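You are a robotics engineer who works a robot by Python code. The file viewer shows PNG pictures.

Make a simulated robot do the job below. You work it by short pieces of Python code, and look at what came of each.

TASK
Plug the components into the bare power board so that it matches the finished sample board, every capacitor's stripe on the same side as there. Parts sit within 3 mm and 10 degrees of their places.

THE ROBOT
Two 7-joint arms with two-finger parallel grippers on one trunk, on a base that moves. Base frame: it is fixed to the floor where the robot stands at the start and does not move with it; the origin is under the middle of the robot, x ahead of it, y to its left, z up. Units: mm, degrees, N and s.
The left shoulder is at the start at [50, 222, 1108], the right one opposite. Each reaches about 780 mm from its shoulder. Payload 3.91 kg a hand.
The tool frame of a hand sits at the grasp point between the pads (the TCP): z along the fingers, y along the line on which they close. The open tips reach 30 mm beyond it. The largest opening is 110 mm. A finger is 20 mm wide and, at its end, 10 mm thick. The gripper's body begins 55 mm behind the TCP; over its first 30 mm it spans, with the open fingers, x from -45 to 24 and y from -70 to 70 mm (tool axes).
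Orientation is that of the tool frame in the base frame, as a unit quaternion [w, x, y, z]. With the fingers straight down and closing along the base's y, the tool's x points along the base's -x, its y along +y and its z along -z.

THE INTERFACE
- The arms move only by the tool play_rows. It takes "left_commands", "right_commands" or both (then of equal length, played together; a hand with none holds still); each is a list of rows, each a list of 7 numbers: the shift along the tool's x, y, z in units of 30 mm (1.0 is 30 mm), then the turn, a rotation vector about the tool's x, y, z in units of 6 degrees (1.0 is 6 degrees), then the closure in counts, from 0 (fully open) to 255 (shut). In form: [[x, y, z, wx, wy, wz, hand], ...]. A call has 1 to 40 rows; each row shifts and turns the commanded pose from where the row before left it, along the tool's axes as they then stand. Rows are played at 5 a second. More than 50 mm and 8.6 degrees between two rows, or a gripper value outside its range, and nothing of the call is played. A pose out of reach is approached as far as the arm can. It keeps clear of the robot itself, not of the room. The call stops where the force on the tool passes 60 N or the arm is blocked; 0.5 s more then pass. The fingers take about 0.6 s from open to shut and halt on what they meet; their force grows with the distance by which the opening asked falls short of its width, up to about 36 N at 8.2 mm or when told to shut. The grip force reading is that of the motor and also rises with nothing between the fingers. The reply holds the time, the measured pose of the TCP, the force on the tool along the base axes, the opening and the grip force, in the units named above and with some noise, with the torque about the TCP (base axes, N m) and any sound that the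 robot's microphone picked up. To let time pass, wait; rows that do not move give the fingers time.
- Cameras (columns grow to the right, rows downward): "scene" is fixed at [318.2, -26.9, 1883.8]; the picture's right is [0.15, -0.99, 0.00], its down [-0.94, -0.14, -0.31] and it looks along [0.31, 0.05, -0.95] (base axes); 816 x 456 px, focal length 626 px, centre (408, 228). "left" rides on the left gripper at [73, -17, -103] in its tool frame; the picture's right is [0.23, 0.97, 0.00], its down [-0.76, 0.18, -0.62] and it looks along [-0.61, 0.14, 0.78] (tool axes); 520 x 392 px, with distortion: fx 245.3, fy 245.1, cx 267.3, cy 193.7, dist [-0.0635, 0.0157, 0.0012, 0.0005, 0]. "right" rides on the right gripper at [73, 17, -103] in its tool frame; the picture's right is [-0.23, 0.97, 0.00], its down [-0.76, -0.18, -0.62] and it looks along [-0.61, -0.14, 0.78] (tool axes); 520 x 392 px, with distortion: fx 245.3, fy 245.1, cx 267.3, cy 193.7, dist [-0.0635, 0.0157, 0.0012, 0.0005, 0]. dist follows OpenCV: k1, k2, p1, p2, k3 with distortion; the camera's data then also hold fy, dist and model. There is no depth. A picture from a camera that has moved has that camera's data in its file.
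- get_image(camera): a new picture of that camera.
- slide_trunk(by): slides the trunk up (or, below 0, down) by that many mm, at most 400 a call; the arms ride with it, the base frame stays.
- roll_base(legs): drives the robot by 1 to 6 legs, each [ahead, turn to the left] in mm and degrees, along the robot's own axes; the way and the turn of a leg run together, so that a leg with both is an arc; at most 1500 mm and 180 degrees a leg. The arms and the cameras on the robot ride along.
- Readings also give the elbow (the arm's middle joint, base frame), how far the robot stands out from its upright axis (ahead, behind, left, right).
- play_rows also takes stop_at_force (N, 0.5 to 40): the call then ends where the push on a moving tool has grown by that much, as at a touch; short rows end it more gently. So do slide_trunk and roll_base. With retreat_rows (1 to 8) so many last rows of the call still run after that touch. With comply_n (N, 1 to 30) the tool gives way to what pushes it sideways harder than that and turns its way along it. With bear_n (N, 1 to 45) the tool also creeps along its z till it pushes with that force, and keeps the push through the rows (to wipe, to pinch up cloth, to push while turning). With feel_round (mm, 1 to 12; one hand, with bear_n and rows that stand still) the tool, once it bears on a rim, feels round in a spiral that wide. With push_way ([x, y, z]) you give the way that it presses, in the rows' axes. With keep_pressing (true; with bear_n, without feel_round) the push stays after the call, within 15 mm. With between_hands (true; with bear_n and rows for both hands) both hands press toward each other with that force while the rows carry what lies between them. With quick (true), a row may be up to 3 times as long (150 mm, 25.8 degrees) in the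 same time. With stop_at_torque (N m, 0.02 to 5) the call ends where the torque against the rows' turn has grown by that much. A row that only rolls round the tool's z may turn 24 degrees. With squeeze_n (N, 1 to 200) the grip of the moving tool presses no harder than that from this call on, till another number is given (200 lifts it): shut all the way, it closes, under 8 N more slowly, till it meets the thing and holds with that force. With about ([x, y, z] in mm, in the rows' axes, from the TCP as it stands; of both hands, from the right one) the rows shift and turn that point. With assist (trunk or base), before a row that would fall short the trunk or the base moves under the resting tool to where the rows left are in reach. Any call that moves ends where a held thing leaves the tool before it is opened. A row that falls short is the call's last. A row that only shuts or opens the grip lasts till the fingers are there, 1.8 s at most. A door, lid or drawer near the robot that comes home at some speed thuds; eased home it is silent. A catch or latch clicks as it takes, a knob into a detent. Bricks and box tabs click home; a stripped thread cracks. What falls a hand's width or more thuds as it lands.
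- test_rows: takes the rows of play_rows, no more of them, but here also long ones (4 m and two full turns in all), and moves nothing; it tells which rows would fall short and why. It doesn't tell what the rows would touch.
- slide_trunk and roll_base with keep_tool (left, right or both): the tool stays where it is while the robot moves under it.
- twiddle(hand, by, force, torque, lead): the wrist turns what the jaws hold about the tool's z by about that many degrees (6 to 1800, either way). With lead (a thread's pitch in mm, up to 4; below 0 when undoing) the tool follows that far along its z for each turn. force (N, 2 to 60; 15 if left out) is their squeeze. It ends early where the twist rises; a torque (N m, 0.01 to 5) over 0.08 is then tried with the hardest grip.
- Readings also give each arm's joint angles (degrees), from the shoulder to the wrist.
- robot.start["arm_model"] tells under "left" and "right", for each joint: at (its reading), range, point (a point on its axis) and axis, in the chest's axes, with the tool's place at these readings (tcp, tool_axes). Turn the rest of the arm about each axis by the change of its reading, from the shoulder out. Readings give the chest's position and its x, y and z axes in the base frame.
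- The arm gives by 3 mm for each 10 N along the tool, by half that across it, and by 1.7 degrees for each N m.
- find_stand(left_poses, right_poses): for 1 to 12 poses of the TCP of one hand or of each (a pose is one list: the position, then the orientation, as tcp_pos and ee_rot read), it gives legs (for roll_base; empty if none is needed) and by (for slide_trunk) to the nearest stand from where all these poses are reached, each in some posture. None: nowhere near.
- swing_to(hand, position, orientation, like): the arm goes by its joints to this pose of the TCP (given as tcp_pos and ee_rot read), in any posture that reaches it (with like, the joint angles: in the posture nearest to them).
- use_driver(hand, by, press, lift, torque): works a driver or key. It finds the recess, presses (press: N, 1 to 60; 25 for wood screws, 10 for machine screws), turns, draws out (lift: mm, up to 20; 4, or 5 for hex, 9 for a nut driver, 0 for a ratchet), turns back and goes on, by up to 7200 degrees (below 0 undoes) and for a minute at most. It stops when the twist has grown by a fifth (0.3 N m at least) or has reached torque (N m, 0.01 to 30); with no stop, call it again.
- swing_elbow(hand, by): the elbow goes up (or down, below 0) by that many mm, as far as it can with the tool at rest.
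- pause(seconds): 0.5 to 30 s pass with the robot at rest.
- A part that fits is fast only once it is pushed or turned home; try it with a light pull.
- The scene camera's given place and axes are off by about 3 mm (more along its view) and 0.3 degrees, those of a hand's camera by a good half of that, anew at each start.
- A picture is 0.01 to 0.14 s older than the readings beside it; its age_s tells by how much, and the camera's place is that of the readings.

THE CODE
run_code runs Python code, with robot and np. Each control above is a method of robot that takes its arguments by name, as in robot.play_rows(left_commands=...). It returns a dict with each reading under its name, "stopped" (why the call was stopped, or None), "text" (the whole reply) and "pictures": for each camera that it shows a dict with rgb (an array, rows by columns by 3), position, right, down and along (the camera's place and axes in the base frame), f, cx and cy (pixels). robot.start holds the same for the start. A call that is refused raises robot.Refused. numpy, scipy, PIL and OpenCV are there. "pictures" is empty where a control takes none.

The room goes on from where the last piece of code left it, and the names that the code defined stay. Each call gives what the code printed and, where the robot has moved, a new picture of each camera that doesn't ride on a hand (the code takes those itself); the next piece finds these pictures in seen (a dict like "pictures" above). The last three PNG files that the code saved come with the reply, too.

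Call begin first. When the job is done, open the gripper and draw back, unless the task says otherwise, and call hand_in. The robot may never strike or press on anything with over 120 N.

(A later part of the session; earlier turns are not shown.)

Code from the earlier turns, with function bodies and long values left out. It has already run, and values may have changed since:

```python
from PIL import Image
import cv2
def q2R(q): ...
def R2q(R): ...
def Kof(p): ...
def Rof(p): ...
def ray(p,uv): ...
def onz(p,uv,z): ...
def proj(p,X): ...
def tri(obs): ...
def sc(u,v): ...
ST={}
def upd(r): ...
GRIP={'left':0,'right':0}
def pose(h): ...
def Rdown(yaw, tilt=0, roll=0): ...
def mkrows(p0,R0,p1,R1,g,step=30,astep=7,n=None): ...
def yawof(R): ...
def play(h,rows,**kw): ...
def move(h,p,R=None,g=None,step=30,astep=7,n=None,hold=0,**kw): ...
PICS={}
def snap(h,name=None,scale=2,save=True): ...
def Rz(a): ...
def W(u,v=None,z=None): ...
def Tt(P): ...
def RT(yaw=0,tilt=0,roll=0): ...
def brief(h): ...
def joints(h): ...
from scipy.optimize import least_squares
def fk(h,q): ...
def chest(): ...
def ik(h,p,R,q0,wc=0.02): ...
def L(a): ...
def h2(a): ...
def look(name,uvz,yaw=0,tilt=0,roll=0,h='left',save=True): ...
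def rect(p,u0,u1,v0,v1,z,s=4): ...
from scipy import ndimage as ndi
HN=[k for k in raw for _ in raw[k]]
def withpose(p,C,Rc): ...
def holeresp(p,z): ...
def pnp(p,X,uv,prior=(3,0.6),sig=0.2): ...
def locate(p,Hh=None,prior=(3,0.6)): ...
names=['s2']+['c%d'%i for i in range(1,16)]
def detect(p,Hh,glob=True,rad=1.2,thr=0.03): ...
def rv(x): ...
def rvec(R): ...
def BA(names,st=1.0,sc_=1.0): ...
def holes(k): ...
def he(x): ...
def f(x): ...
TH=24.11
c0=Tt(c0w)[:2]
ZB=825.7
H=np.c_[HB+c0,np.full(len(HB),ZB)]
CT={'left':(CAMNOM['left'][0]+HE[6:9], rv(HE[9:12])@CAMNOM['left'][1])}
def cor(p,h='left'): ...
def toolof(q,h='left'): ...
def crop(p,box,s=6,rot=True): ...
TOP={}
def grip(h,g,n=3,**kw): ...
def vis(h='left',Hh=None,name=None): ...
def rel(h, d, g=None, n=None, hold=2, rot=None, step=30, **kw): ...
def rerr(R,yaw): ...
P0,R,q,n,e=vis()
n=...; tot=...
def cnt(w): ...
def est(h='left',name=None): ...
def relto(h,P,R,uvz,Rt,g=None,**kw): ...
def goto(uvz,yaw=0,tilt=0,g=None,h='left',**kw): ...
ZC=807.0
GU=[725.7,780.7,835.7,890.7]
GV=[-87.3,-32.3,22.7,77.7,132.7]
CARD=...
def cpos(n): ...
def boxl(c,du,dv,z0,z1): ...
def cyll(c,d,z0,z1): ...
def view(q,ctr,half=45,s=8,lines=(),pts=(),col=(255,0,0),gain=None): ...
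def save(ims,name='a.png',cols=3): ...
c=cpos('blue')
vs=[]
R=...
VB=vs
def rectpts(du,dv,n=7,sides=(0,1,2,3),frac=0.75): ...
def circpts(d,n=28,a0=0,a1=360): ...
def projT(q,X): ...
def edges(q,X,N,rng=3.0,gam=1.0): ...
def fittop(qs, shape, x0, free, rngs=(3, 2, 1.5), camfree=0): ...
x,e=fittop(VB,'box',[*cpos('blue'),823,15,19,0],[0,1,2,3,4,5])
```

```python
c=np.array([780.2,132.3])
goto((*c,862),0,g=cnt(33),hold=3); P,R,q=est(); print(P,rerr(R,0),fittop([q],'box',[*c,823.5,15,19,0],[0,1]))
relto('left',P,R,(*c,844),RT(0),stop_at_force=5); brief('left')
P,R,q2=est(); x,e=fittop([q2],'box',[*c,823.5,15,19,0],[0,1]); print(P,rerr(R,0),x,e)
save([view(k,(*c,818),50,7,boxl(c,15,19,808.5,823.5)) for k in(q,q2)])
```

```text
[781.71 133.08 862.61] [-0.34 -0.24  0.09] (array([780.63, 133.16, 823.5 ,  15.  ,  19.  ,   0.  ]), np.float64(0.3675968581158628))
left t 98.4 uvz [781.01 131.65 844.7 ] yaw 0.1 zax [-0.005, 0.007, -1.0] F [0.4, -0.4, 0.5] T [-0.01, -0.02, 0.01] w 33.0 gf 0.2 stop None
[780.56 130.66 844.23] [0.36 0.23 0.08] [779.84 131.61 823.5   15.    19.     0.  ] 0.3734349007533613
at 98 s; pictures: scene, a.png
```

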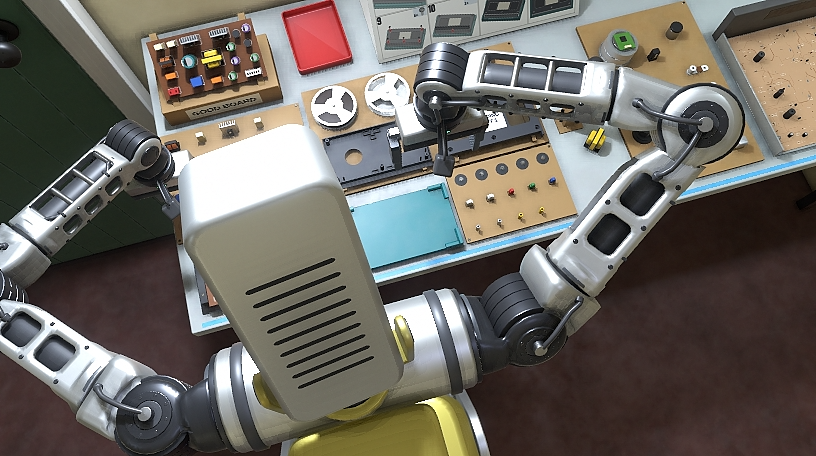

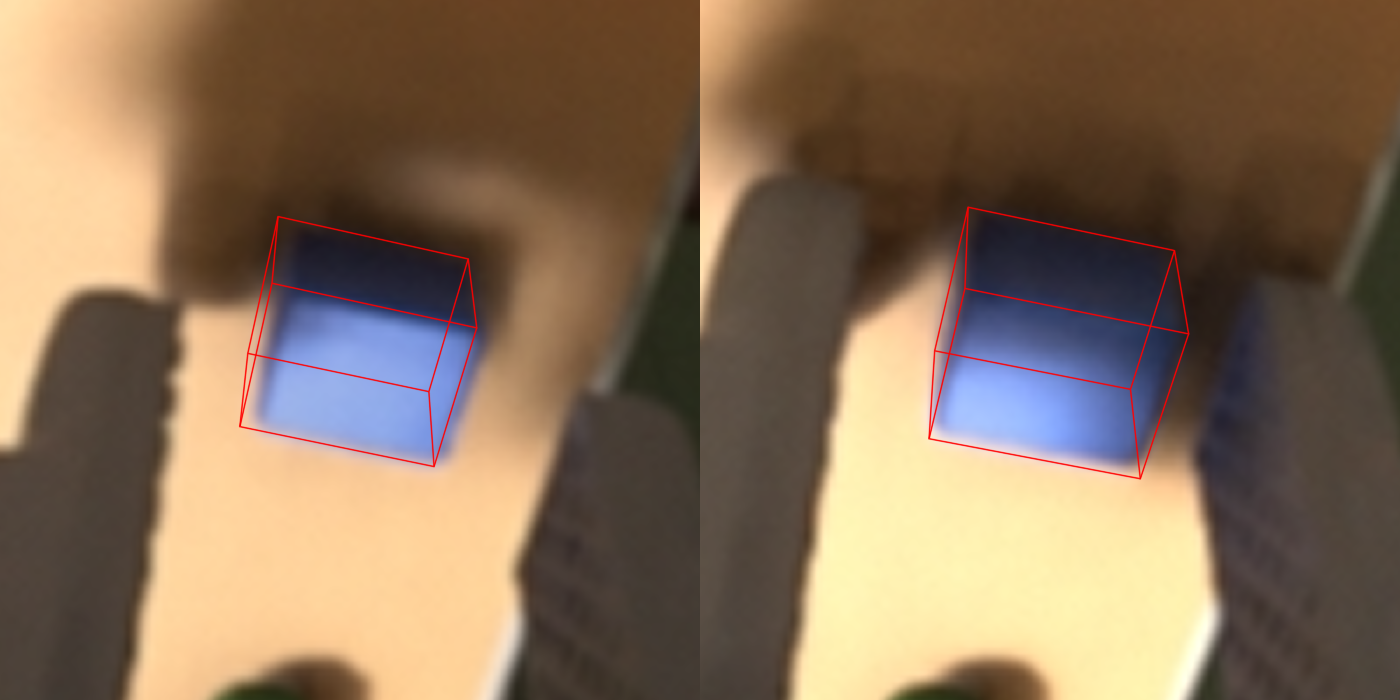

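```python
rel('left',[-0.5,0.9,0],rot=[-.2,-.1,0])
P,R,qa=est(); x,e=fittop([qa],'box',[*c,823.5,15,19,0],[0,1]); print(P,rerr(R,0),x[:2]-P[:2],e)
grip('left',255,n=2,squeeze_n=30); r=upd(robot.pause(seconds=0.5)); brief('left'); print(ST['left_mean force'])
Pg,Rg,qg=est(); print(Pg,rerr(Rg,0))
for i in range(4):
    r=rel('left',[0,0,3],stop_at_force=25); brief('left')
r=rel('left',[0,0,15],stop_at_force=25); brief('left'); print(r['text'][-300:])
Pl,Rl,ql=est()
save([view(k,(*c,818),50,5,boxl(c,15,19,808.5,823.5)) for k in(qa,qg)]+[view(ql,(*c,825),50,5,boxl(c,15,19,808.5+27,823.5+27),[(c[0],c[1]+5,807),(c[0],c[1]-5,807)])])
```

```text
[780.16 133.51 844.54] [-0.18  0.1   0.12] [ 0.04 -0.45] 0.3415258423993886
left t 101.1 uvz [780.29 133.95 844.9 ] yaw 0.0 zax [-0.002, -0.002, -1.0] F [-0.7, -0.0, 0.5] T [0.0, -0.04, -0.03] w 17.9 gf 28.7 stop None
[0.21, -0.17, 0.16]
[780.16 133.23 844.61] [-0.08  0.14  0.04]
left t 101.9 uvz [778.24 132.56 848.5 ] yaw 0.0 zax [-0.002, -0.002, -1.0] F [0.5, -0.4, 0.2] T [-0.02, -0.0, -0.03] w 17.9 gf 28.0 stop None
left t 102.7 uvz [779.89 133.8  852.  ] yaw 0.0 zax [-0.002, -0.002, -1.0] F [-0.7, 0.2, 0.5] T [-0.04, 0.02, 0.0] w 17.9 gf 28.3 stop None
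left t 103.5 uvz [780.   134.29 853.5 ] yaw 0.0 zax [-0.002, -0.002, -1.0] F [0.2, 0.8, -0.4] T [0.02, -0.03, 0.01] w 17.9 gf 27.9 stop None
left t 104.3 uvz [778.53 134.18 857.7 ] yaw 0.0 zax [-0.002, -0.002, -1.0] F [0.2, 0.2, 0.1] T [0.02, 0.04, 0.01] w 17.9 gf 28.2 stop None
left t 105.5 uvz [777.41 133.15 871.7 ] yaw 0.0 zax [-0.002, -0.002, -1.0] F [-0.2, -0.7, -0.1] T [0.01, -0.0, 0.0] w 17.9 gf 28.3 stop None
oints allow a turn about the tool's z of: [220.0, -120.0]
trunk travel left (down, up): [-349.0, 133.0]
robot x, y, heading: [332.4, 33.9, 23.8]
stands out: [507.0, 293.0, 504.0, 511.0]
chest position: [334.2, 35.8, 1107.9]
chest axes: [[0.9137, 0.4065, 0.0], [-0.4065, 0.9137, 0.0], [0.0, 0.0, 1.0]]
at 106 s; pictures: scene, a.png
```

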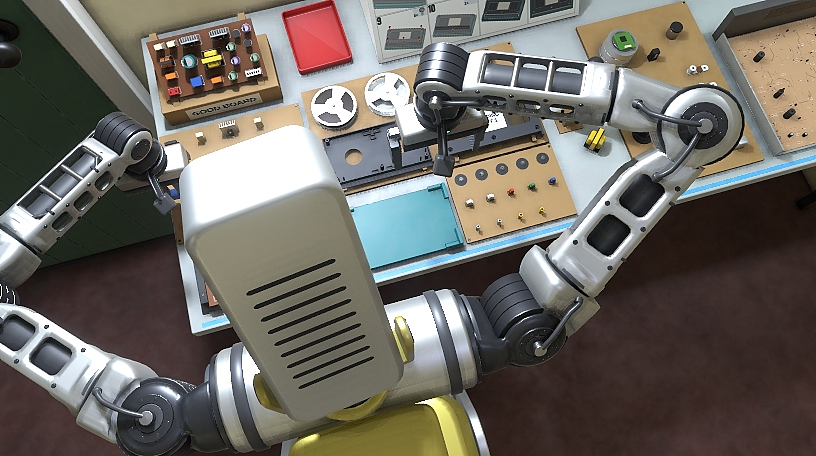

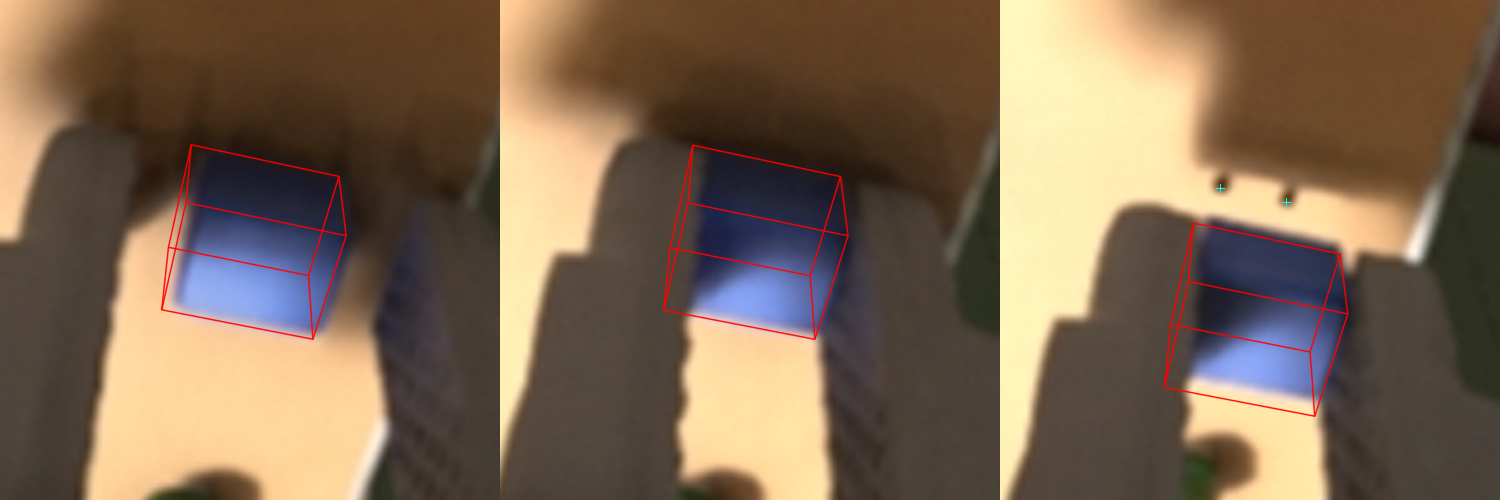

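```python
def bpos(n):
    hh=holes(n); return c0+(hh[:2].mean(0) if n.startswith('hs') else hh.mean(0))
def toolcam(p,h='left'):
    # camera expressed in a pseudo table frame: TCP at origin, yaw 0
    R=RT(0); return withpose(p,R@CT[h][0],CT[h][1]@R.T)
def inhand(p,du,dv,zb,zt,shape='box',x0=0,show=True):
    q=toolcam(p); x=x0
    for rg in(3,2,1.5):
        if shape=='box':
            ys=np.linspace(-.25,.25,7)*dv
            Xa=np.c_[np.full(7,x-du/2),ys,np.full(7,zb)];Na=np.tile([-1.,0],(7,1))
            Xb=np.c_[np.full(7,x+du/2),ys*.6+dv*.1,np.full(7,zt)];Nb=-Na
        else:
            Pa,Na=circpts(du,7,160,235);Pb,Nb=circpts(du,7,-10,45)
            Xa=np.c_[Pa+[x,0],np.full(7,zb)];Xb=np.c_[Pb+[x,0],np.full(7,zt)]
        out=[]
        for X,N in((Xa,Na),(Xb,Nb)):
            e=edges(q,X,N,rg); J=((projT(q,X+[1,0,0])-projT(q,X))*e[1]).sum(1)
            d=((e[0]-projT(q,X))*e[1]).sum(1)/J; ok=e[2]>.3
            out.append(np.median(d[ok])+x if ok.any() else np.nan)
        x=np.nanmean(out)
    im=view(q,(0,0,(zb+zt)/2),30,8,boxl((x,0),du,dv,zb,zt) if shape=='box' else cyll((x,0),du,zb,zt))
    return x,np.array(out),im
x,o,im1=inhand(ql,15,18,807.5-844.6,823.5-844.6); print(x,o)
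tgt=bpos('blue'); print(tgt)
rel('left',[0,0,25])
goto((*tgt,895),0,hold=3)
P,R,q,n,e=vis(); print(P,rerr(R,0),n,e)
x,o,im2=inhand(q,15,18,807.5-844.6,823.5-844.6); print(x,o)
save([im1,im2,view(q,(*tgt,ZB),60,4,[],H)])
Image.fromarray(q['rgb']).resize((1040,784),Image.BICUBIC).save('b.png')
```

```text
0.2031079314398815 [ 0.74 -0.33]
[588.22  52.32]
[587.31  51.43 894.28] [-0.   -0.15  0.13] 20 0.1070203062856633
0.20219699001363706 [ 0.74 -0.33]
at 109 s; pictures: scene, a.png, b.png
```

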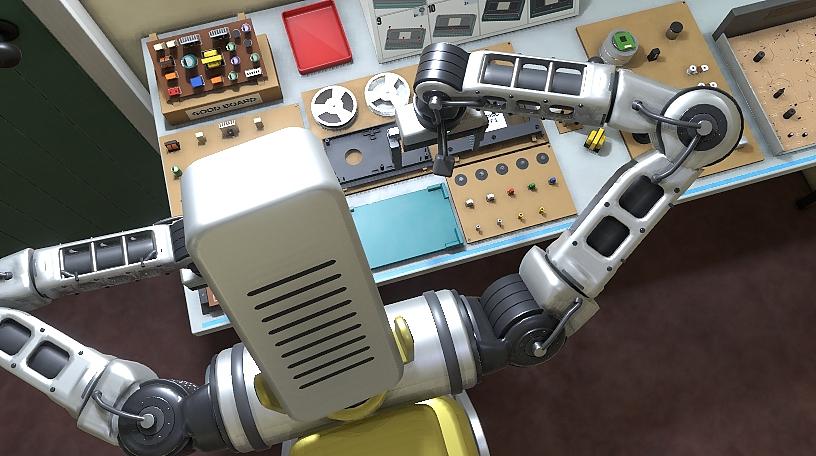

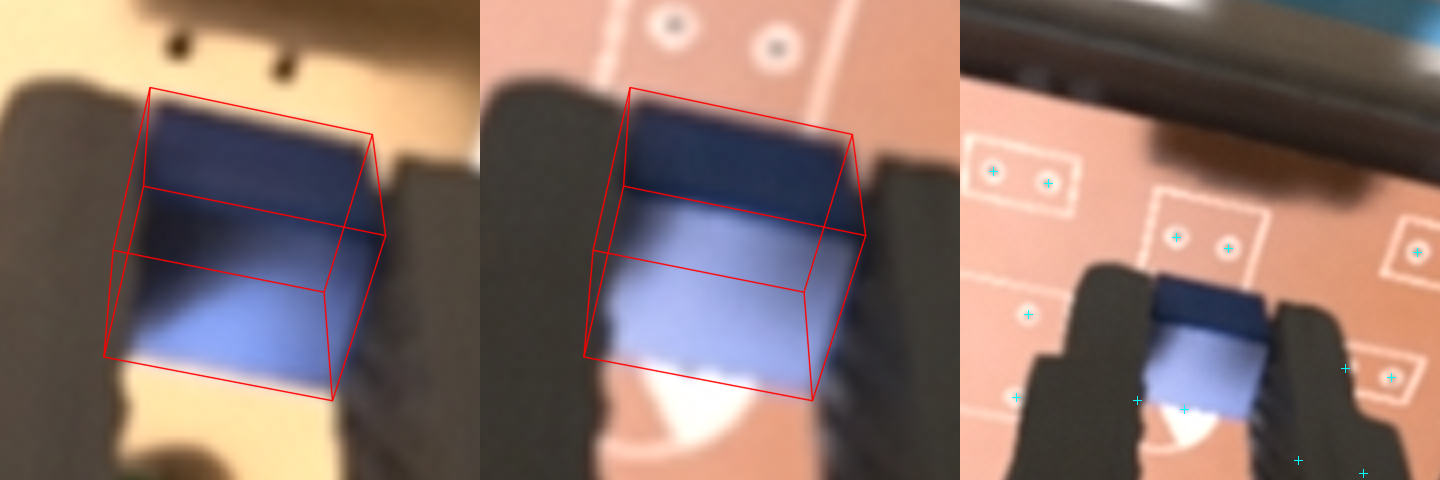

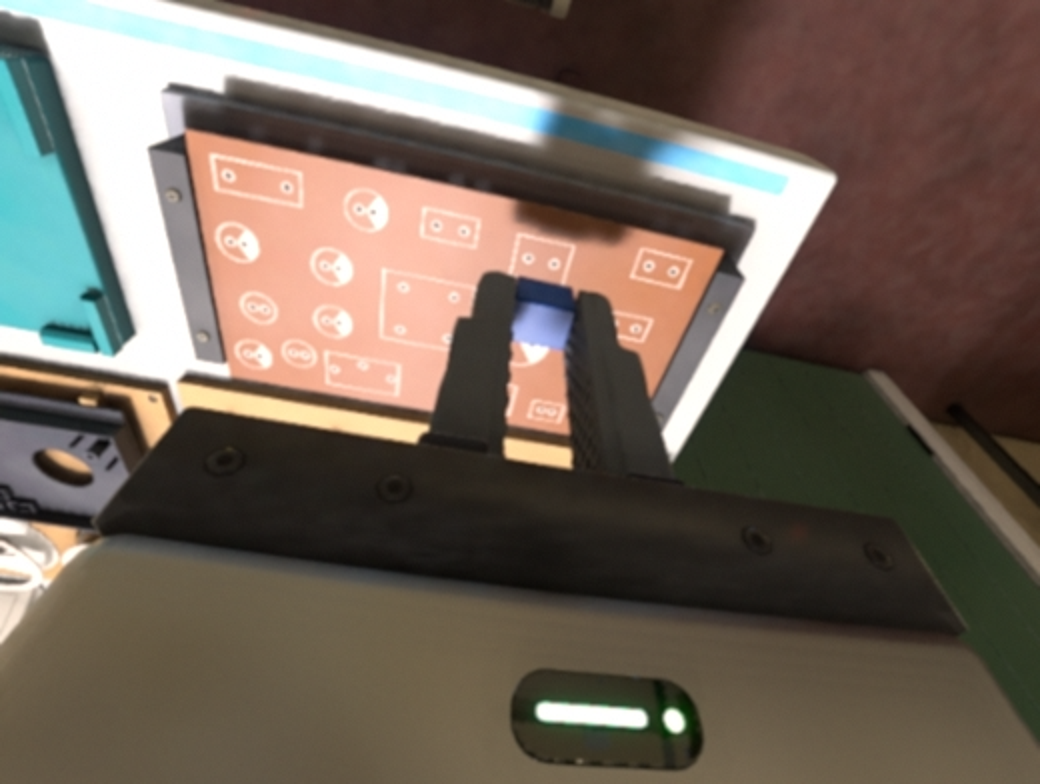

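```python
def mf(h='left'): return np.round(Tt(ST.get(h+'_mean force',ST[h+'_wrist_force'])),1)
def servo(uvz,yaw,tol=0.3,it=5,h='left',verbose=True,**kw):
    Rt=RT(yaw)
    for i in range(it+1):
        P,R,q,n,e=vis(h); d=np.array(uvz)-P; re=rerr(R,yaw)
        if verbose: print('  servo err',-d,'rot',re,n,'%.2f'%e)
        if (np.abs(d[:2]).max()<tol and abs(d[2])<1.0 and np.abs(re).max()<0.4) or i==it: break
        if abs(d[2])<0.7: d[2]=0
        rel(h,d*[.9,.9,1],rot=-re*0.6*(np.abs(re)>.15),hold=3,**kw)
        if ST['stopped']: break
    return P,R,q
T=tgt-[0.2,0]
P,R,q=servo((*T,876),0,stop_at_force=4)
for i in range(8):
    d=np.r_[np.clip((T-P[:2])*0.7,-.5,.5),-2.0]
    r=rel('left',d,hold=3,stop_at_force=3)
    P,R,q,n,e=vis(); print(P-[*T,0],rerr(R,0),n,'F',mf(),ST['left_wrist_force'],ST['stopped'])
    if ST['stopped'] or mf()[2]>2: break
print(r['text'])
save([view(q,(*tgt,ZB+8),40,8,boxl(tgt,15,18,ZB,ZB+16))])
```

```text
servo err [-0.72 -0.9  18.31] rot [-0.   -0.16  0.13] 20 0.10
  servo err [-0.74 -0.15 -0.64] rot [ 0.03 -0.11  0.12] 19 0.09
  servo err [ 0.3  -0.38 -0.59] rot [ 0.02 -0.17  0.09] 21 0.13
  servo err [-0.39  0.38 -0.07] rot [ 0.   -0.12  0.12] 20 0.11
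  servo err [0.58 0.01 0.86] rot [ 0.03 -0.18  0.12] 22 0.13
  servo err [ 0.58  0.01 -0.15] rot [ 0.01 -0.1   0.12] 20 0.10
[ -0.96   0.36 873.14] [ 0.02 -0.14  0.11] 21 F [ 0.4  0.4 -0.2] [-1.0, -0.4, -0.6] None
[  0.03   0.12 871.14] [ 0.02 -0.18  0.09] 24 F [ 0.1 -0.2 -0.4] [-0.3, -0.1, -1.0] None
[ -0.13   0.07 869.32] [ 0.04 -0.1   0.15] 22 F [-0.7 -0.2  1.3] [-0.5, 0.6, 1.6] None
[ -0.2    0.09 867.91] [-0.   -0.17  0.15] 20 F [-0.4  0.1  1.7] [-0.9, -0.2, 1.1] None
STOPPED stopped in row 3 (left hand): the force on the tool changed by as much as was asked; the commanded pose now lies on the row's line, as far along as the tool got
[ -0.12   0.09 867.16] [-0.04 -0.13  0.15] 21 F [-0.8  0.6  4.4] [0.3, 0.4, 0.1] stopped in row 3 (left hand): the force on the tool changed by as much as was asked; the commanded pose now lies on the row's line, as far along as the tool got
t: 119.2
left_tcp_pos: [515.1, 287.0, 866.2]
left_ee_rot: [0.001, -0.21, 0.978, 0.0]
left_wrist_force: [0.3, 0.4, 0.1]
left_mean force: [-1.03, 0.25, 4.44]
left_ft_torque: [0.01, -0.04, 0.04]
left_width: 17.9
left_grip_force: 28.1
left_joint angles: [88.3, 51.3, -101.2, 141.3, 79.4, -83.0, 91.0]
left_elbow: [384.4, 539.8, 1099.2]
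right_tcp_pos: [722.0, -6.5, 1039.0]
right_ee_rot: [-0.002, -0.209, 0.978, -0.001]
right_wrist_force: [-0.4, 0.6, -0.2]
right_mean force: [0.06, 0.66, -0.23]
right_ft_torque: [0.01, -0.01, 0.0]
right_width: 109.8
right_grip_force: 0.1
right_joint angles: [140.9, 50.6, -122.4, 123.1, -59.2, 82.9, -118.7]
right_elbow: [685.9, -292.7, 1256.2]
left joints allow a turn about the tool's z of: [260.0, -80.0]
trunk travel left (down, up): [-348.0, 135.0]
robot x, y, heading: [332.4, 33.9, 23.8]
stands out: [384.0, 293.0, 506.0, 510.0]
chest position: [333.1, 35.7, 1105.1]
chest axes: [[0.9137, 0.4065, 0.0], [-0.4065, 0.9137, 0.0], [0.0, 0.0, 1.0]]
stopped in row 3 (left hand): the force on the tool changed by as much as was asked; the commanded pose now lies on the row's line, as far along as the tool got
at 119 s; pictures: scene, a.png
```

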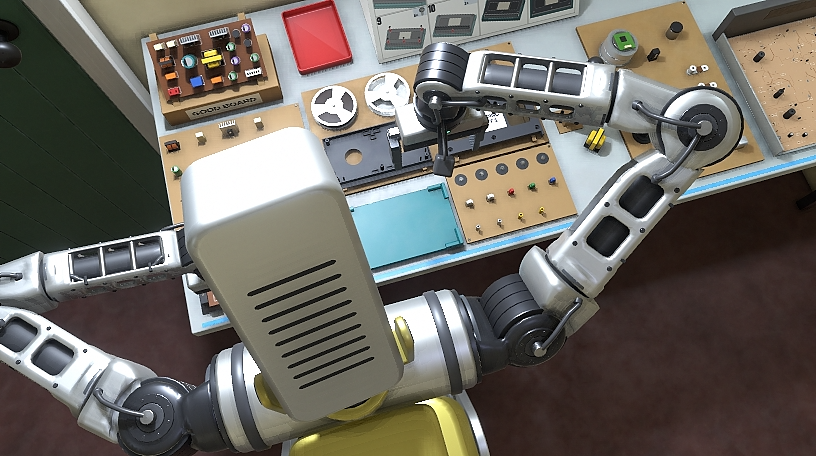

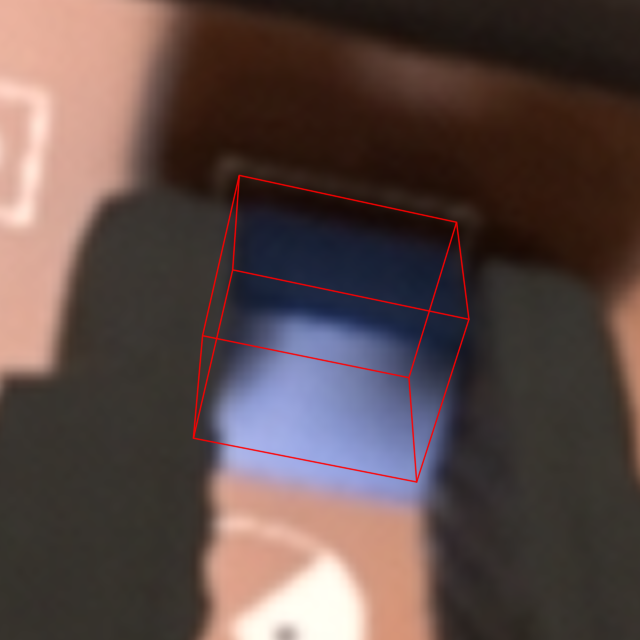

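```python
for i in range(10):
    r=rel('left',[0,0,-1],hold=4,stop_at_force=15)
    P,R,q,n,e=vis(); print(P-[*T,0],rerr(R,0),n,'F',mf(),ST['left_ft_torque'],ST['stopped'],[l for l in r['text'].split('\n') if 'sound' in l or 'hear' in l])
    if ST['stopped'] or mf()[2]>13: break
x,o,im2=inhand(q,15,18,807.5-844.6,823.5-844.6); print(x,o)
save([view(q,(*tgt,ZB+8),30,8,boxl(tgt,15,18,ZB,ZB+16),gain=.6),im2])
```

```text
[ -0.18   0.06 867.18] [-0.01 -0.19  0.15] 21 F [-0.3  0.6  3. ] [0.02, 0.02, 0.0] None []
[ -0.18   0.05 866.94] [-0.02 -0.23  0.13] 20 F [-0.4  0.6  5. ] [0.05, 0.04, 0.02] None []
[ -0.18   0.03 866.94] [-0.01 -0.23  0.13] 20 F [-0.2  0.7  5. ] [0.01, 0.02, 0.01] None []
[ -0.15  -0.08 865.99] [ 0.01 -0.22  0.13] 21 F [-0.2  0.5  5.9] [0.01, 0.03, 0.05] None []
[ -0.17  -0.1  865.24] [ 0.   -0.24  0.11] 21 F [-0.5  0.4  7. ] [-0.01, 0.0, 0.02] None []
[ -0.16  -0.23 863.25] [-0.02 -0.22  0.16] 24 F [0.2 0.2 5.7] [0.02, 0.01, 0.03] None ['heard: snap']
[ -0.22  -0.22 862.49] [-0.06 -0.39  0.12] 25 F [ 1.7 -0.1  6.3] [0.01, -0.02, 0.06] None []
[ -0.14  -0.06 862.44] [-0.26 -0.33  0.09] 25 F [ 0.7 -1.8  8. ] [-0.03, -0.02, 0.03] None []
[ -0.04  -0.12 862.4 ] [-0.18 -0.17  0.1 ] 23 F [-0.4 -1.1 11. ] [-0.08, 0.07, 0.04] None []
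[ -0.06  -0.27 862.37] [ 0.04 -0.19  0.11] 24 F [-0.6  1.5 13.9] [0.01, 0.09, 0.02] None []
-0.7452265614212045 [-1.18 -0.31]
at 131 s; pictures: scene, a.png
```

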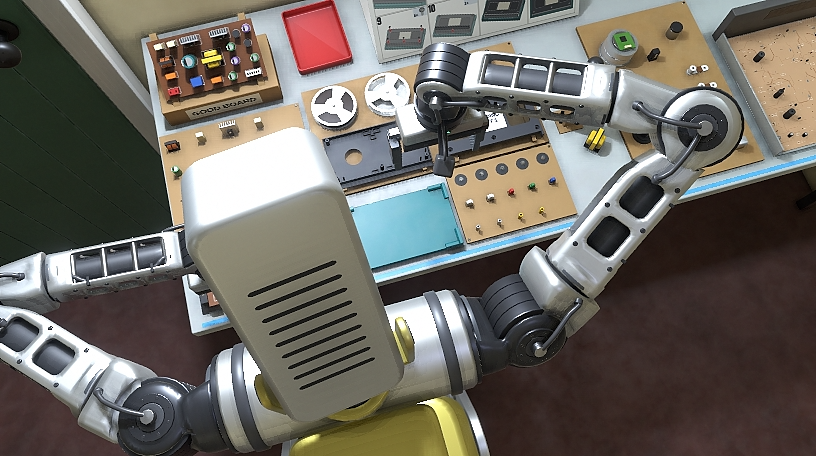

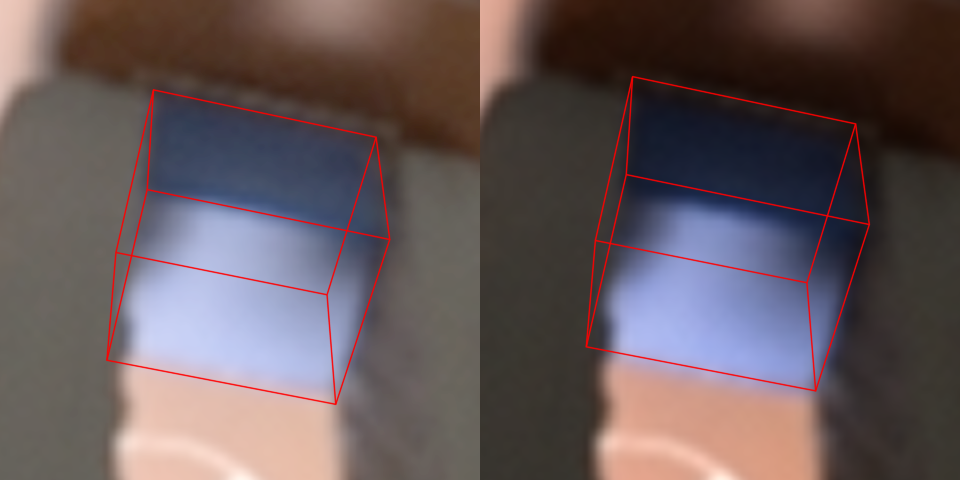

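```python
rel('left',[0,0,-0.0+3.2],hold=3); P,R,q,n,e=vis(); print(P,mf())
grip('left',cnt(26),n=3); brief('left')
rel('left',[0,0,30],hold=2); brief('left')
grip('left',cnt(45))
P,R,q,n,e=vis(); print(P,n)
x,e=fittop([q],'box',[*tgt,ZB+16,15,18.5,0],[0,1,5]); print(x,x[:2]-tgt,e)
save([view(q,(*tgt,ZB+8),40,8,boxl(tgt,15,18.5,ZB,ZB+16)),view(q,(*tgt,ZB+8),40,8)])
DONE=['blue']
```

```text
[587.88  52.11 862.4 ] [ 1.5 -0.2  4.8]
left t 133.5 uvz [588.72  53.04 862.4 ] yaw 0.1 zax [0.002, -0.0, -1.0] F [-0.3, -0.7, 0.2] T [-0.03, 0.03, 0.0] w 26.0 gf 0.0 stop None
left t 134.2 uvz [585.98  53.28 889.9 ] yaw 0.1 zax [0.002, -0.0, -1.0] F [-0.1, -0.2, -0.2] T [-0.04, -0.01, -0.01] w 26.0 gf 0.1 stop None
[586.62  52.37 890.51] 18
[588.18  51.38 841.7   15.    18.5    2.1 ] [-0.04 -0.94] 0.4721699431432993
at 135 s; pictures: scene, a.png
```

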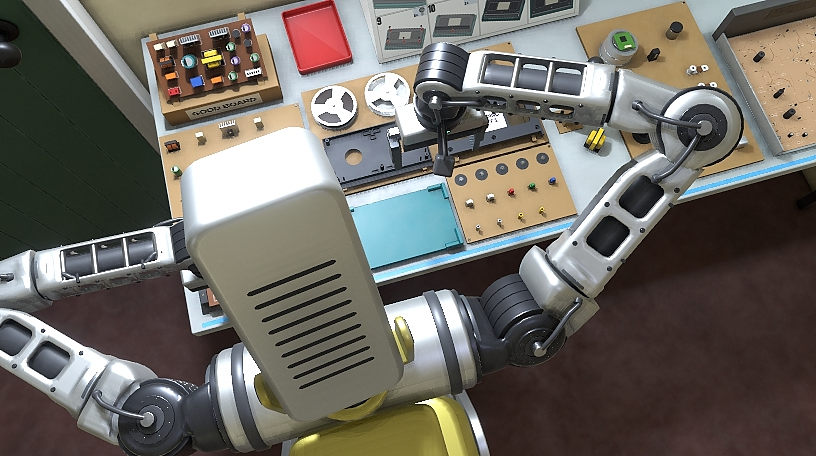

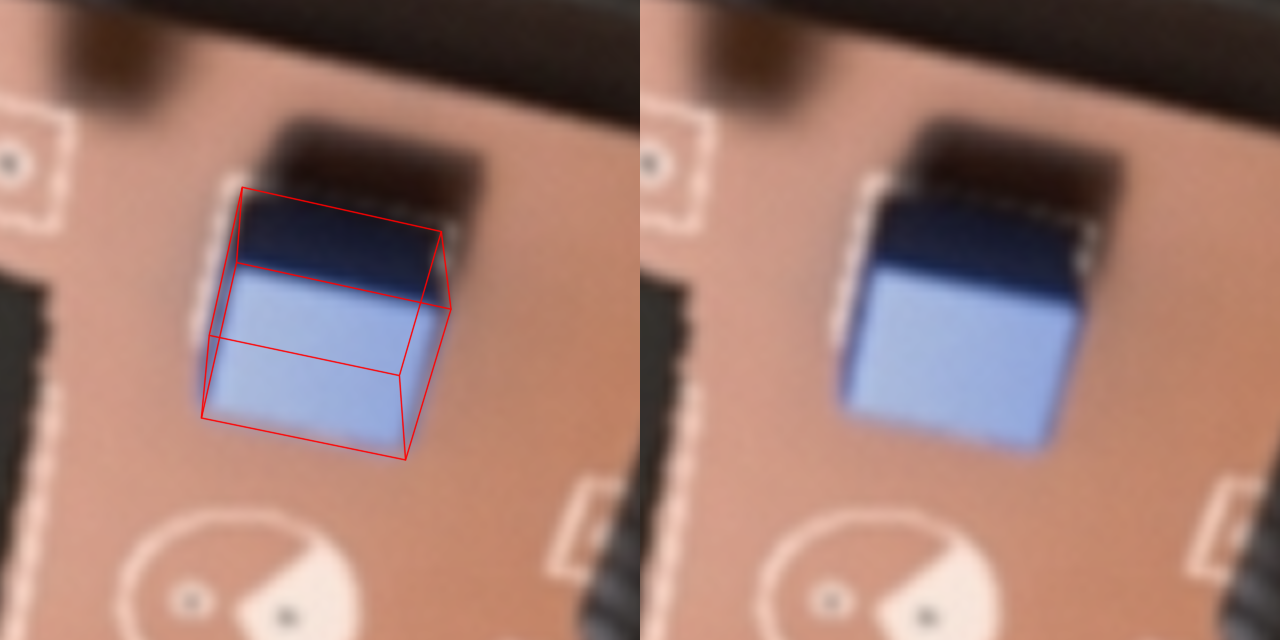

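```python
LOC={}
for k in names:
    q,d,e,x=locate(cor(PICS[k]),prior=(0.8,0.08)); LOC[k]=q
def fingermask(q,w,extra=None):
    qt=withpose(q,CT['left'][0],CT['left'][1]); m=np.zeros(q['rgb'].shape[:2],np.uint8)
    def hull(X): cv2.fillConvexPoly(m,cv2.convexHull(np.round(proj(qt,X)).astype(np.int32)),1)
    for s in(-1,1):
        hull([(x,s*y,z) for x in(-10,10) for y in(w/2,w/2+10) for z in(30,0)])
        hull([(x,s*y,z) for x in(-11,11) for y in(w/2,w/2+16) for z in(8,-50)])
        hull([(x,s*y,z) for x in(-12,12) for y in(w/2,w/2+22) for z in(-20,-55)])
    cv2.fillPoly(m,[np.array([(0,250),(25,235),(90,198),(265,224),(450,251),(520,300),(520,392),(0,392)],np.int32)],1)
    if extra is not None: hull(extra)
    return m
stack=[]
for k in names:
    q=LOC[k]; m=cv2.dilate(fingermask(q,110),np.ones((5,5),np.uint8))
    im=rect(q,545,695,-105,145,ZB,5).astype(np.float32)
    mm=rect(dict(q,rgb=((1-m)*255).astype(np.uint8)),545,695,-105,145,ZB,5)
    im[mm<250]=np.nan; stack.append(im)
ortho=np.nan_to_num(np.nanmedian(stack,0)).astype(np.uint8)
Image.fromarray(ortho).save('a.png')
def ridges(q,X,N,rng=2.0):
    a=projT(q,X); Tn=np.c_[-N[:,1],N[:,0],np.zeros(len(N))]; t=projT(q,X+Tn*.2)-a; t/=np.linalg.norm(t,axis=1,keepdims=True)
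    n=np.c_[t[:,1],-t[:,0]]; s=np.arange(-rng-3,rng+3.01,.25)
    im=np.log(q['rgb'][...,1].astype(float)+q['rgb'][...,2]+20); prof=0
    for o in(-1,0,1):
        pp=a[:,None]+n[:,None]*s[None,:,None]+o*t[:,None]
        prof=prof+ndi.map_coordinates(im,[pp[...,1],pp[...,0]],order=1,mode='nearest')/3
    prof=ndi.gaussian_filter1d(prof,2,axis=1)
    c=prof[:,12:-12]; l=prof[:,4:-20]; r=prof[:,20:-4]; s=s[12:-12]
    g=2*c-l-r; k=g.argmax(1); i=np.arange(len(k)); amp=np.minimum(c-l,c-r)[i,k]
    ok=(k>0)&(k<len(s)-1)&(amp>0.04)&(amp>0.25*g[i,k])
    kk=k.clip(1,len(s)-2); den=g[i,kk-1]-2*g[i,kk]+g[i,kk+1]; fr=np.where(np.abs(den)>1e-9,(g[i,kk-1]-g[i,kk+1])/2/np.where(den==0,1,den),0).clip(-.5,.5)
    ok&=(a[:,0]>5)&(a[:,0]<515)&(a[:,1]>4)&(a[:,1]<387)
    return a+n*(s[k]+fr*.25)[:,None],n,ok
SIL={'cream1':(11.2,15.2),'cream2':(11.2,15.2),'hs1':(18.2,32.2),'hs2':(18.2,32.2),'ind1':(14.2,),'ind2':(14.2,),'purple1':(15.2,),'purple2':(15.2,),'green1':(15.2,),'green2':(15.2,),'green3':(15.2,),'teal':(24.2,),
'choke':(18.2,24.2),'trafo':(32.2,36.2),'orange1':(11.2,20.2),'orange2':(11.2,20.2),'red':(12.2,20.2),'blue':(17.2,21.2),'white':(12.2,29.2)}
def silkpts(k,x):
    if len(SIL[k])==2:
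        P1,N1=rectpts(x[2],x[3],int(x[3]/2.5),(0,1),1-4/x[3]); P2,N2=rectpts(x[2],x[3],int(x[2]/2.5),(2,3),1-4/x[2]); P=np.r_[P1,P2];N=np.r_[N1,N2]
    else: P,N=circpts(x[2],int(x[2]*1.2)) if k.startswith('ind') else circpts(x[2],int(x[2]*.8),160,390)
    return np.c_[P+x[:2],np.full(len(P),ZB)],N
SILX={}
MS={k:cv2.dilate(fingermask(LOC[k],110),np.ones((7,7),np.uint8)) for k in names}
def free(m,a):
    a=np.round(a).astype(int); ins=(a[:,0]>=0)&(a[:,0]<520)&(a[:,1]>=0)&(a[:,1]<392)
    return ins&(m[a[:,1].clip(0,391),a[:,0].clip(0,519)]==0)
for k in SIL:
    x=np.r_[bpos(k),SIL[k]]
    for it in range(2):
        X,N=silkpts(k,x); E=[]
        for nm in names:
            a,n,ok=ridges(LOC[nm],X,N); E.append((a,n,ok&free(MS[nm],a)))
        def f(y):
            if len(SIL[k])==2: Xy=X.copy(); Xy[:,:2]=(X[:,:2]-x[:2])*(y[2:]/x[2:])+y[:2]
            else: Xy=X.copy(); Xy[:,:2]=(X[:,:2]-x[:2])*(y[2]/x[2])+y[:2]
            return np.concatenate([(((projT(LOC[nm],Xy)-e[0])*e[1]).sum(1))[e[2]] for nm,e in zip(names,E)])
        s=least_squares(f,x,loss='soft_l1',f_scale=.3); x=s.x
    SILX[k]=x; print(k,x[:2]-bpos(k),x[2:],len(s.fun),'%.2f'%s.fun.std())
```

```text
code33:21: RuntimeWarning: All-NaN slice encountered
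  ortho=np.nan_to_num(np.nanmedian(stack,0)).astype(np.uint8)
cream1 [ 0.1  -0.05] [10.7  14.74] 216 0.12
cream2 [ 0.09 -0.07] [10.68 14.58] 253 0.11
hs1 [-0.  -0.1] [17.77 31.71] 510 0.10
hs2 [-0.   -0.11] [17.75 31.59] 479 0.14
ind1 [ 0.03 -0.13] [13.48] 115 0.14
ind2 [-0.  -0.1] [13.48] 159 0.11
purple1 [-0.01 -0.07] [14.51] 52 0.08
purple2 [-0.07 -0.13] [14.51] 156 0.09
green1 [-0.06 -0.13] [14.51] 132 0.11
green2 [-0.06 -0.01] [14.5] 117 0.08
green3 [-0.08 -0.12] [14.49] 158 0.10
teal [-0.07 -0.08] [23.59] 288 0.08
choke [0.   0.08] [17.77 23.69] 365 0.08
trafo [-0.09 -0.06] [31.63 35.63] 815 0.09
orange1 [-0.08 -0.01] [10.6  19.56] 300 0.08
orange2 [-0.09 -0.06] [10.64 19.67] 317 0.10
red [-0.06 -0.05] [11.63 19.68] 274 0.11
blue [-0.08 -0.07] [16.62 20.62] 428 0.09
white [-0.06 -0.04] [11.62 29.6 ] 347 0.09
at 135 s; pictures: a.png
```

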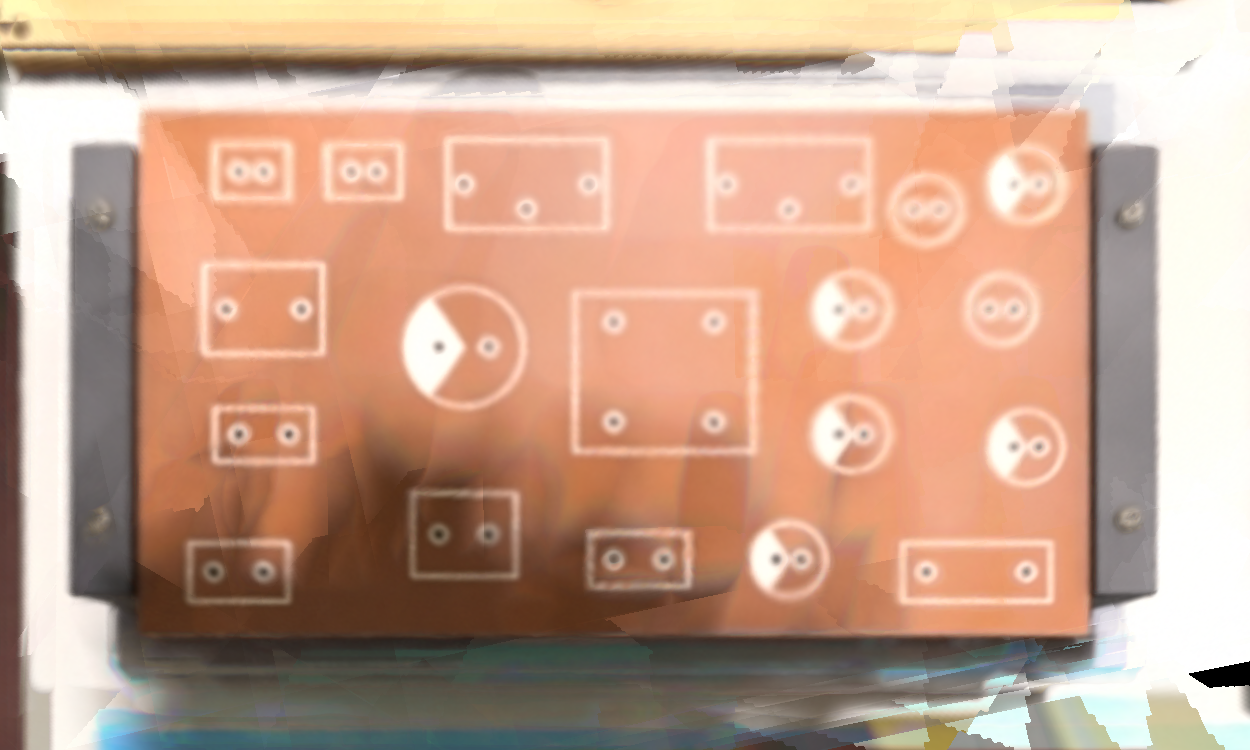

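```python
DIM={'cream':(8,12,24),'hs':(15,29,33),'ind':(11,11,15),'purple':(12,12,16),'green':(12,12,21),'teal':(21,21,31),'choke':(15,21,20),'trafo':(29,33,30),'orange':(8,17,13),'red':(9,17,11),'blue':(14,18,16),'white':(9,27,12)}
def kind(n): return n.rstrip('0123456789ABC')
def isround(n): return kind(n) in('ind','purple','green','teal')
def wire(n,c,z0,dim=None):
    du,dv,hh=dim or DIM[kind(n)]
    return cyll(c,du,z0,z0+hh) if isround(n) else boxl(c,du,dv,z0,z0+hh)
SP=[silkpts(k,SILX[k]) for k in SIL]; SX=np.vstack([a for a,b in SP]); SN=np.vstack([b for a,b in SP])
HELD={'pts':None}
def occl(q,w):
    m=cv2.dilate(fingermask(q,w,HELD['pts']),np.ones((5,5),np.uint8))
    for n in DONE:
        X=np.vstack(wire(n,bpos(n),ZB)); cv2.fillConvexPoly(m,cv2.convexHull(np.round(projT(q,X)*16).astype(np.int32)),1,shift=4)
    return m
def shiftq(q,d): return withpose(q,q['position']+W(d),Rof(q))
def locate2(p0,useholes=True,prior=(0.7,0.07)):
    q=p0; m=occl(q,p0['w'])
    g=np.log(q['rgb'][...,1].astype(float)+q['rgb'][...,2]+20); D=np.clip(ndi.gaussian_filter(g,.7)-ndi.gaussian_filter(g,1.8),-.05,.05)
    v=free(cv2.dilate(m,np.ones((1,1),np.uint8)),projT(q,SX)); best=(-1e9,None)
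    a0=projT(q,SX[v]); Ju=projT(q,SX[v]-[1,0,0])-a0; Jv=projT(q,SX[v]-[0,1,0])-a0
    for du in np.arange(-2.5,2.6,.5):
        for dv in np.arange(-2.5,2.6,.5):
            a=a0+du*Ju+dv*Jv; s=ndi.map_coordinates(D,[a[:,1],a[:,0]],order=1).mean()-0.0004*(du*du+dv*dv)
            if s>best[0]: best=(s,(du,dv,0))
    q=shiftq(q,best[1]); C0=p0['position'];R0=Rof(p0); x=np.r_[W(best[1]),0,0,0]
    def mk(x): return withpose(p0,C0+x[:3],R0@rv(x[3:]).T)
    for rg in(1.75,1.25):
        m=occl(q,p0['w']); a,n,ok=ridges(q,SX,SN,rg); ok&=free(m,projT(q,SX))
        d=detect(q,H,False,0.9) if useholes else {}
        idx=[i for i in d if HN[i] not in DONE and free(m,d[i][None])[0]]; uv=np.array([d[i] for i in idx]).reshape(-1,2)
        def f(x):
            k=mk(x); r=[((projT(k,SX[ok])-a[ok])*n[ok]).sum(1)/0.25,x[:3]/prior[0],x[3:]/prior[1]]
            if idx: r.append((projT(k,H[idx])-uv).ravel()/0.15)
            return np.concatenate(r)
        s=least_squares(f,x,loss='soft_l1'); x=s.x; q=mk(x)
    cov=np.linalg.inv(s.jac.T@s.jac)
    return q,(len(idx),int(ok.sum())),np.median(np.abs(s.fun[:ok.sum()]))*.25
def vis(h='left',name=None):
    p=snap(h,name,save=False); p0=cor(p,h)
    q,n,e=locate2(p0)
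    P,R=toolof(q,h); return Tt(P),R,q,n,e
DONE=[]
for k in names[::2]:
    q,n,e=locate2(cor(PICS[k]),False); print(k,Tt(toolof(q)[0]-toolof(LOC[k])[0]),n,'%.2f'%e)
DONE=['blue']
P,R,q,n,e=vis(); print(P,n,e)
```

```text
s2 [-0.02  0.01 -0.  ] (0, 358) 0.06
c2 [-0.01 -0.    0.01] (0, 343) 0.05
c4 [-0.   -0.    0.05] (0, 327) 0.06
c6 [-0.03 -0.04 -0.02] (0, 341) 0.04
c8 [ 0.   -0.05 -0.06] (0, 366) 0.05
c10 [-0.04 -0.02  0.01] (0, 336) 0.05
c12 [ 0.    0.02 -0.03] (0, 348) 0.06
c14 [ 0.02  0.08 -0.03] (0, 378) 0.07
[586.61  52.36 890.55] (14, 245) 0.07746862960217651
at 135 s; pictures: none, as the robot has not moved
```

```python
rel('left',[0,0,10],g=0)
SV=[]
for (u,v,yaw) in [(715,105,0),(715,20,0),(715,-60,0),(770,-60,0),(770,20,0),(770,105,0),(825,105,0),(825,20,0),(825,-60,0),(865,0,0),(875,105,0),(860,100,-90),(860,10,-90),(810,-70,-90),(755,-70,-90),(755,10,-90),(755,100,-90),(755,100,-170),(755,0,-170),(755,-60,-170),(820,-40,-170),(830,80,-170)]:
    goto((u,v,888),yaw,hold=3); P,R,q=est(); SV.append(q)
    if ST['stopped'] or np.abs(P-[u,v,888]).max()>4: print(u,v,yaw,P,ST['stopped'])
goto((780,30,895),-85); goto((740,30,895),0)
FIT={}
for n in CARD:
    if n in('trafo','blue'): continue
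    du,dv,hh=DIM[kind(n)]; c=cpos(n)-[.3,.2]; z=TOP[n][2] if kind(n)!='cream' else 831
    qs=[q for q in SV if free(cv2.dilate(fingermask(q,110),np.ones((7,7),np.uint8)),projT(q,np.vstack(wire(n,c,ZC)))).all() and np.linalg.norm(Tt(q['position'])[:2]-c)<150]
    x,e=fittop(qs,'cyl' if isround(n) else 'box',[*c,z+1,du,dv,0],[0,1,2],rngs=(3,3,2,1.5,1.5)); FIT[n]=(x,qs)
    print(n,len(qs),x[:2]-cpos(n),'top %.1f'%x[2],'h %.1f'%(x[2]-807.5),'%.2f'%e)
def sheet(ns,name):
    ims=[]
    for n in ns:
        x,qs=FIT[n]; qs=sorted(qs,key=lambda q:np.linalg.norm(Tt(q['position'])[:2]-x[:2])); qs=[qs[int(i)] for i in np.linspace(0,len(qs)-1,6)]
        ims+=[view(q,(*x[:2],(x[2]+807.5)/2),25,5,wire(n,x[:2],807.5,DIM[kind(n)][:2]+(x[2]-807.5,))) for q in qs]
    save(ims,name,6)
sheet(['red','orangeA','orangeB','white','indA','indB'],'a.png')
sheet(['purpleA','purpleB','greenA','greenB','greenC','teal'],'b.png')
sheet(['creamA','creamB','choke','hsA','hsB'],'c.png')
```

```text
indA 6 [ 0.18 -0.35] top 822.3 h 14.8 0.54
purpleA 11 [ 0.25 -1.06] top 821.8 h 14.3 0.62
greenA 8 [-0.3  1. ] top 828.0 h 20.5 0.61
white 7 [-0.58 -0.01] top 820.2 h 12.7 0.68
orangeA 8 [-0.02  0.39] top 822.6 h 15.1 0.54
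red 10 [-0.18 -0.28] top 818.8 h 11.3 0.60
orangeB 14 [ 0.06 -0.01] top 821.9 h 14.4 0.45
purpleB 11 [ 0.18 -0.63] top 822.8 h 15.3 0.63
greenB 12 [-0.58  0.8 ] top 827.9 h 20.4 0.64
hsA 6 [ 0.11 -0.81] top 839.9 h 32.4 0.61
teal 10 [0.27 0.24] top 838.1 h 30.6 0.55
indB 11 [-0.22  0.13] top 822.8 h 15.3 0.57
greenC 6 [-0.57  1.21] top 827.5 h 20.0 0.61
creamA 7 [ 0.31 -0.13] top 831.2 h 23.7 0.64
hsB 4 [ 0.44 -0.4 ] top 837.1 h 29.6 0.56
creamB 5 [-0.23  0.28] top 831.8 h 24.3 0.59
choke 3 [-2.33 -0.14] top 825.4 h 17.9 0.67
at 176 s; pictures: scene, a.png, b.png, c.png
```

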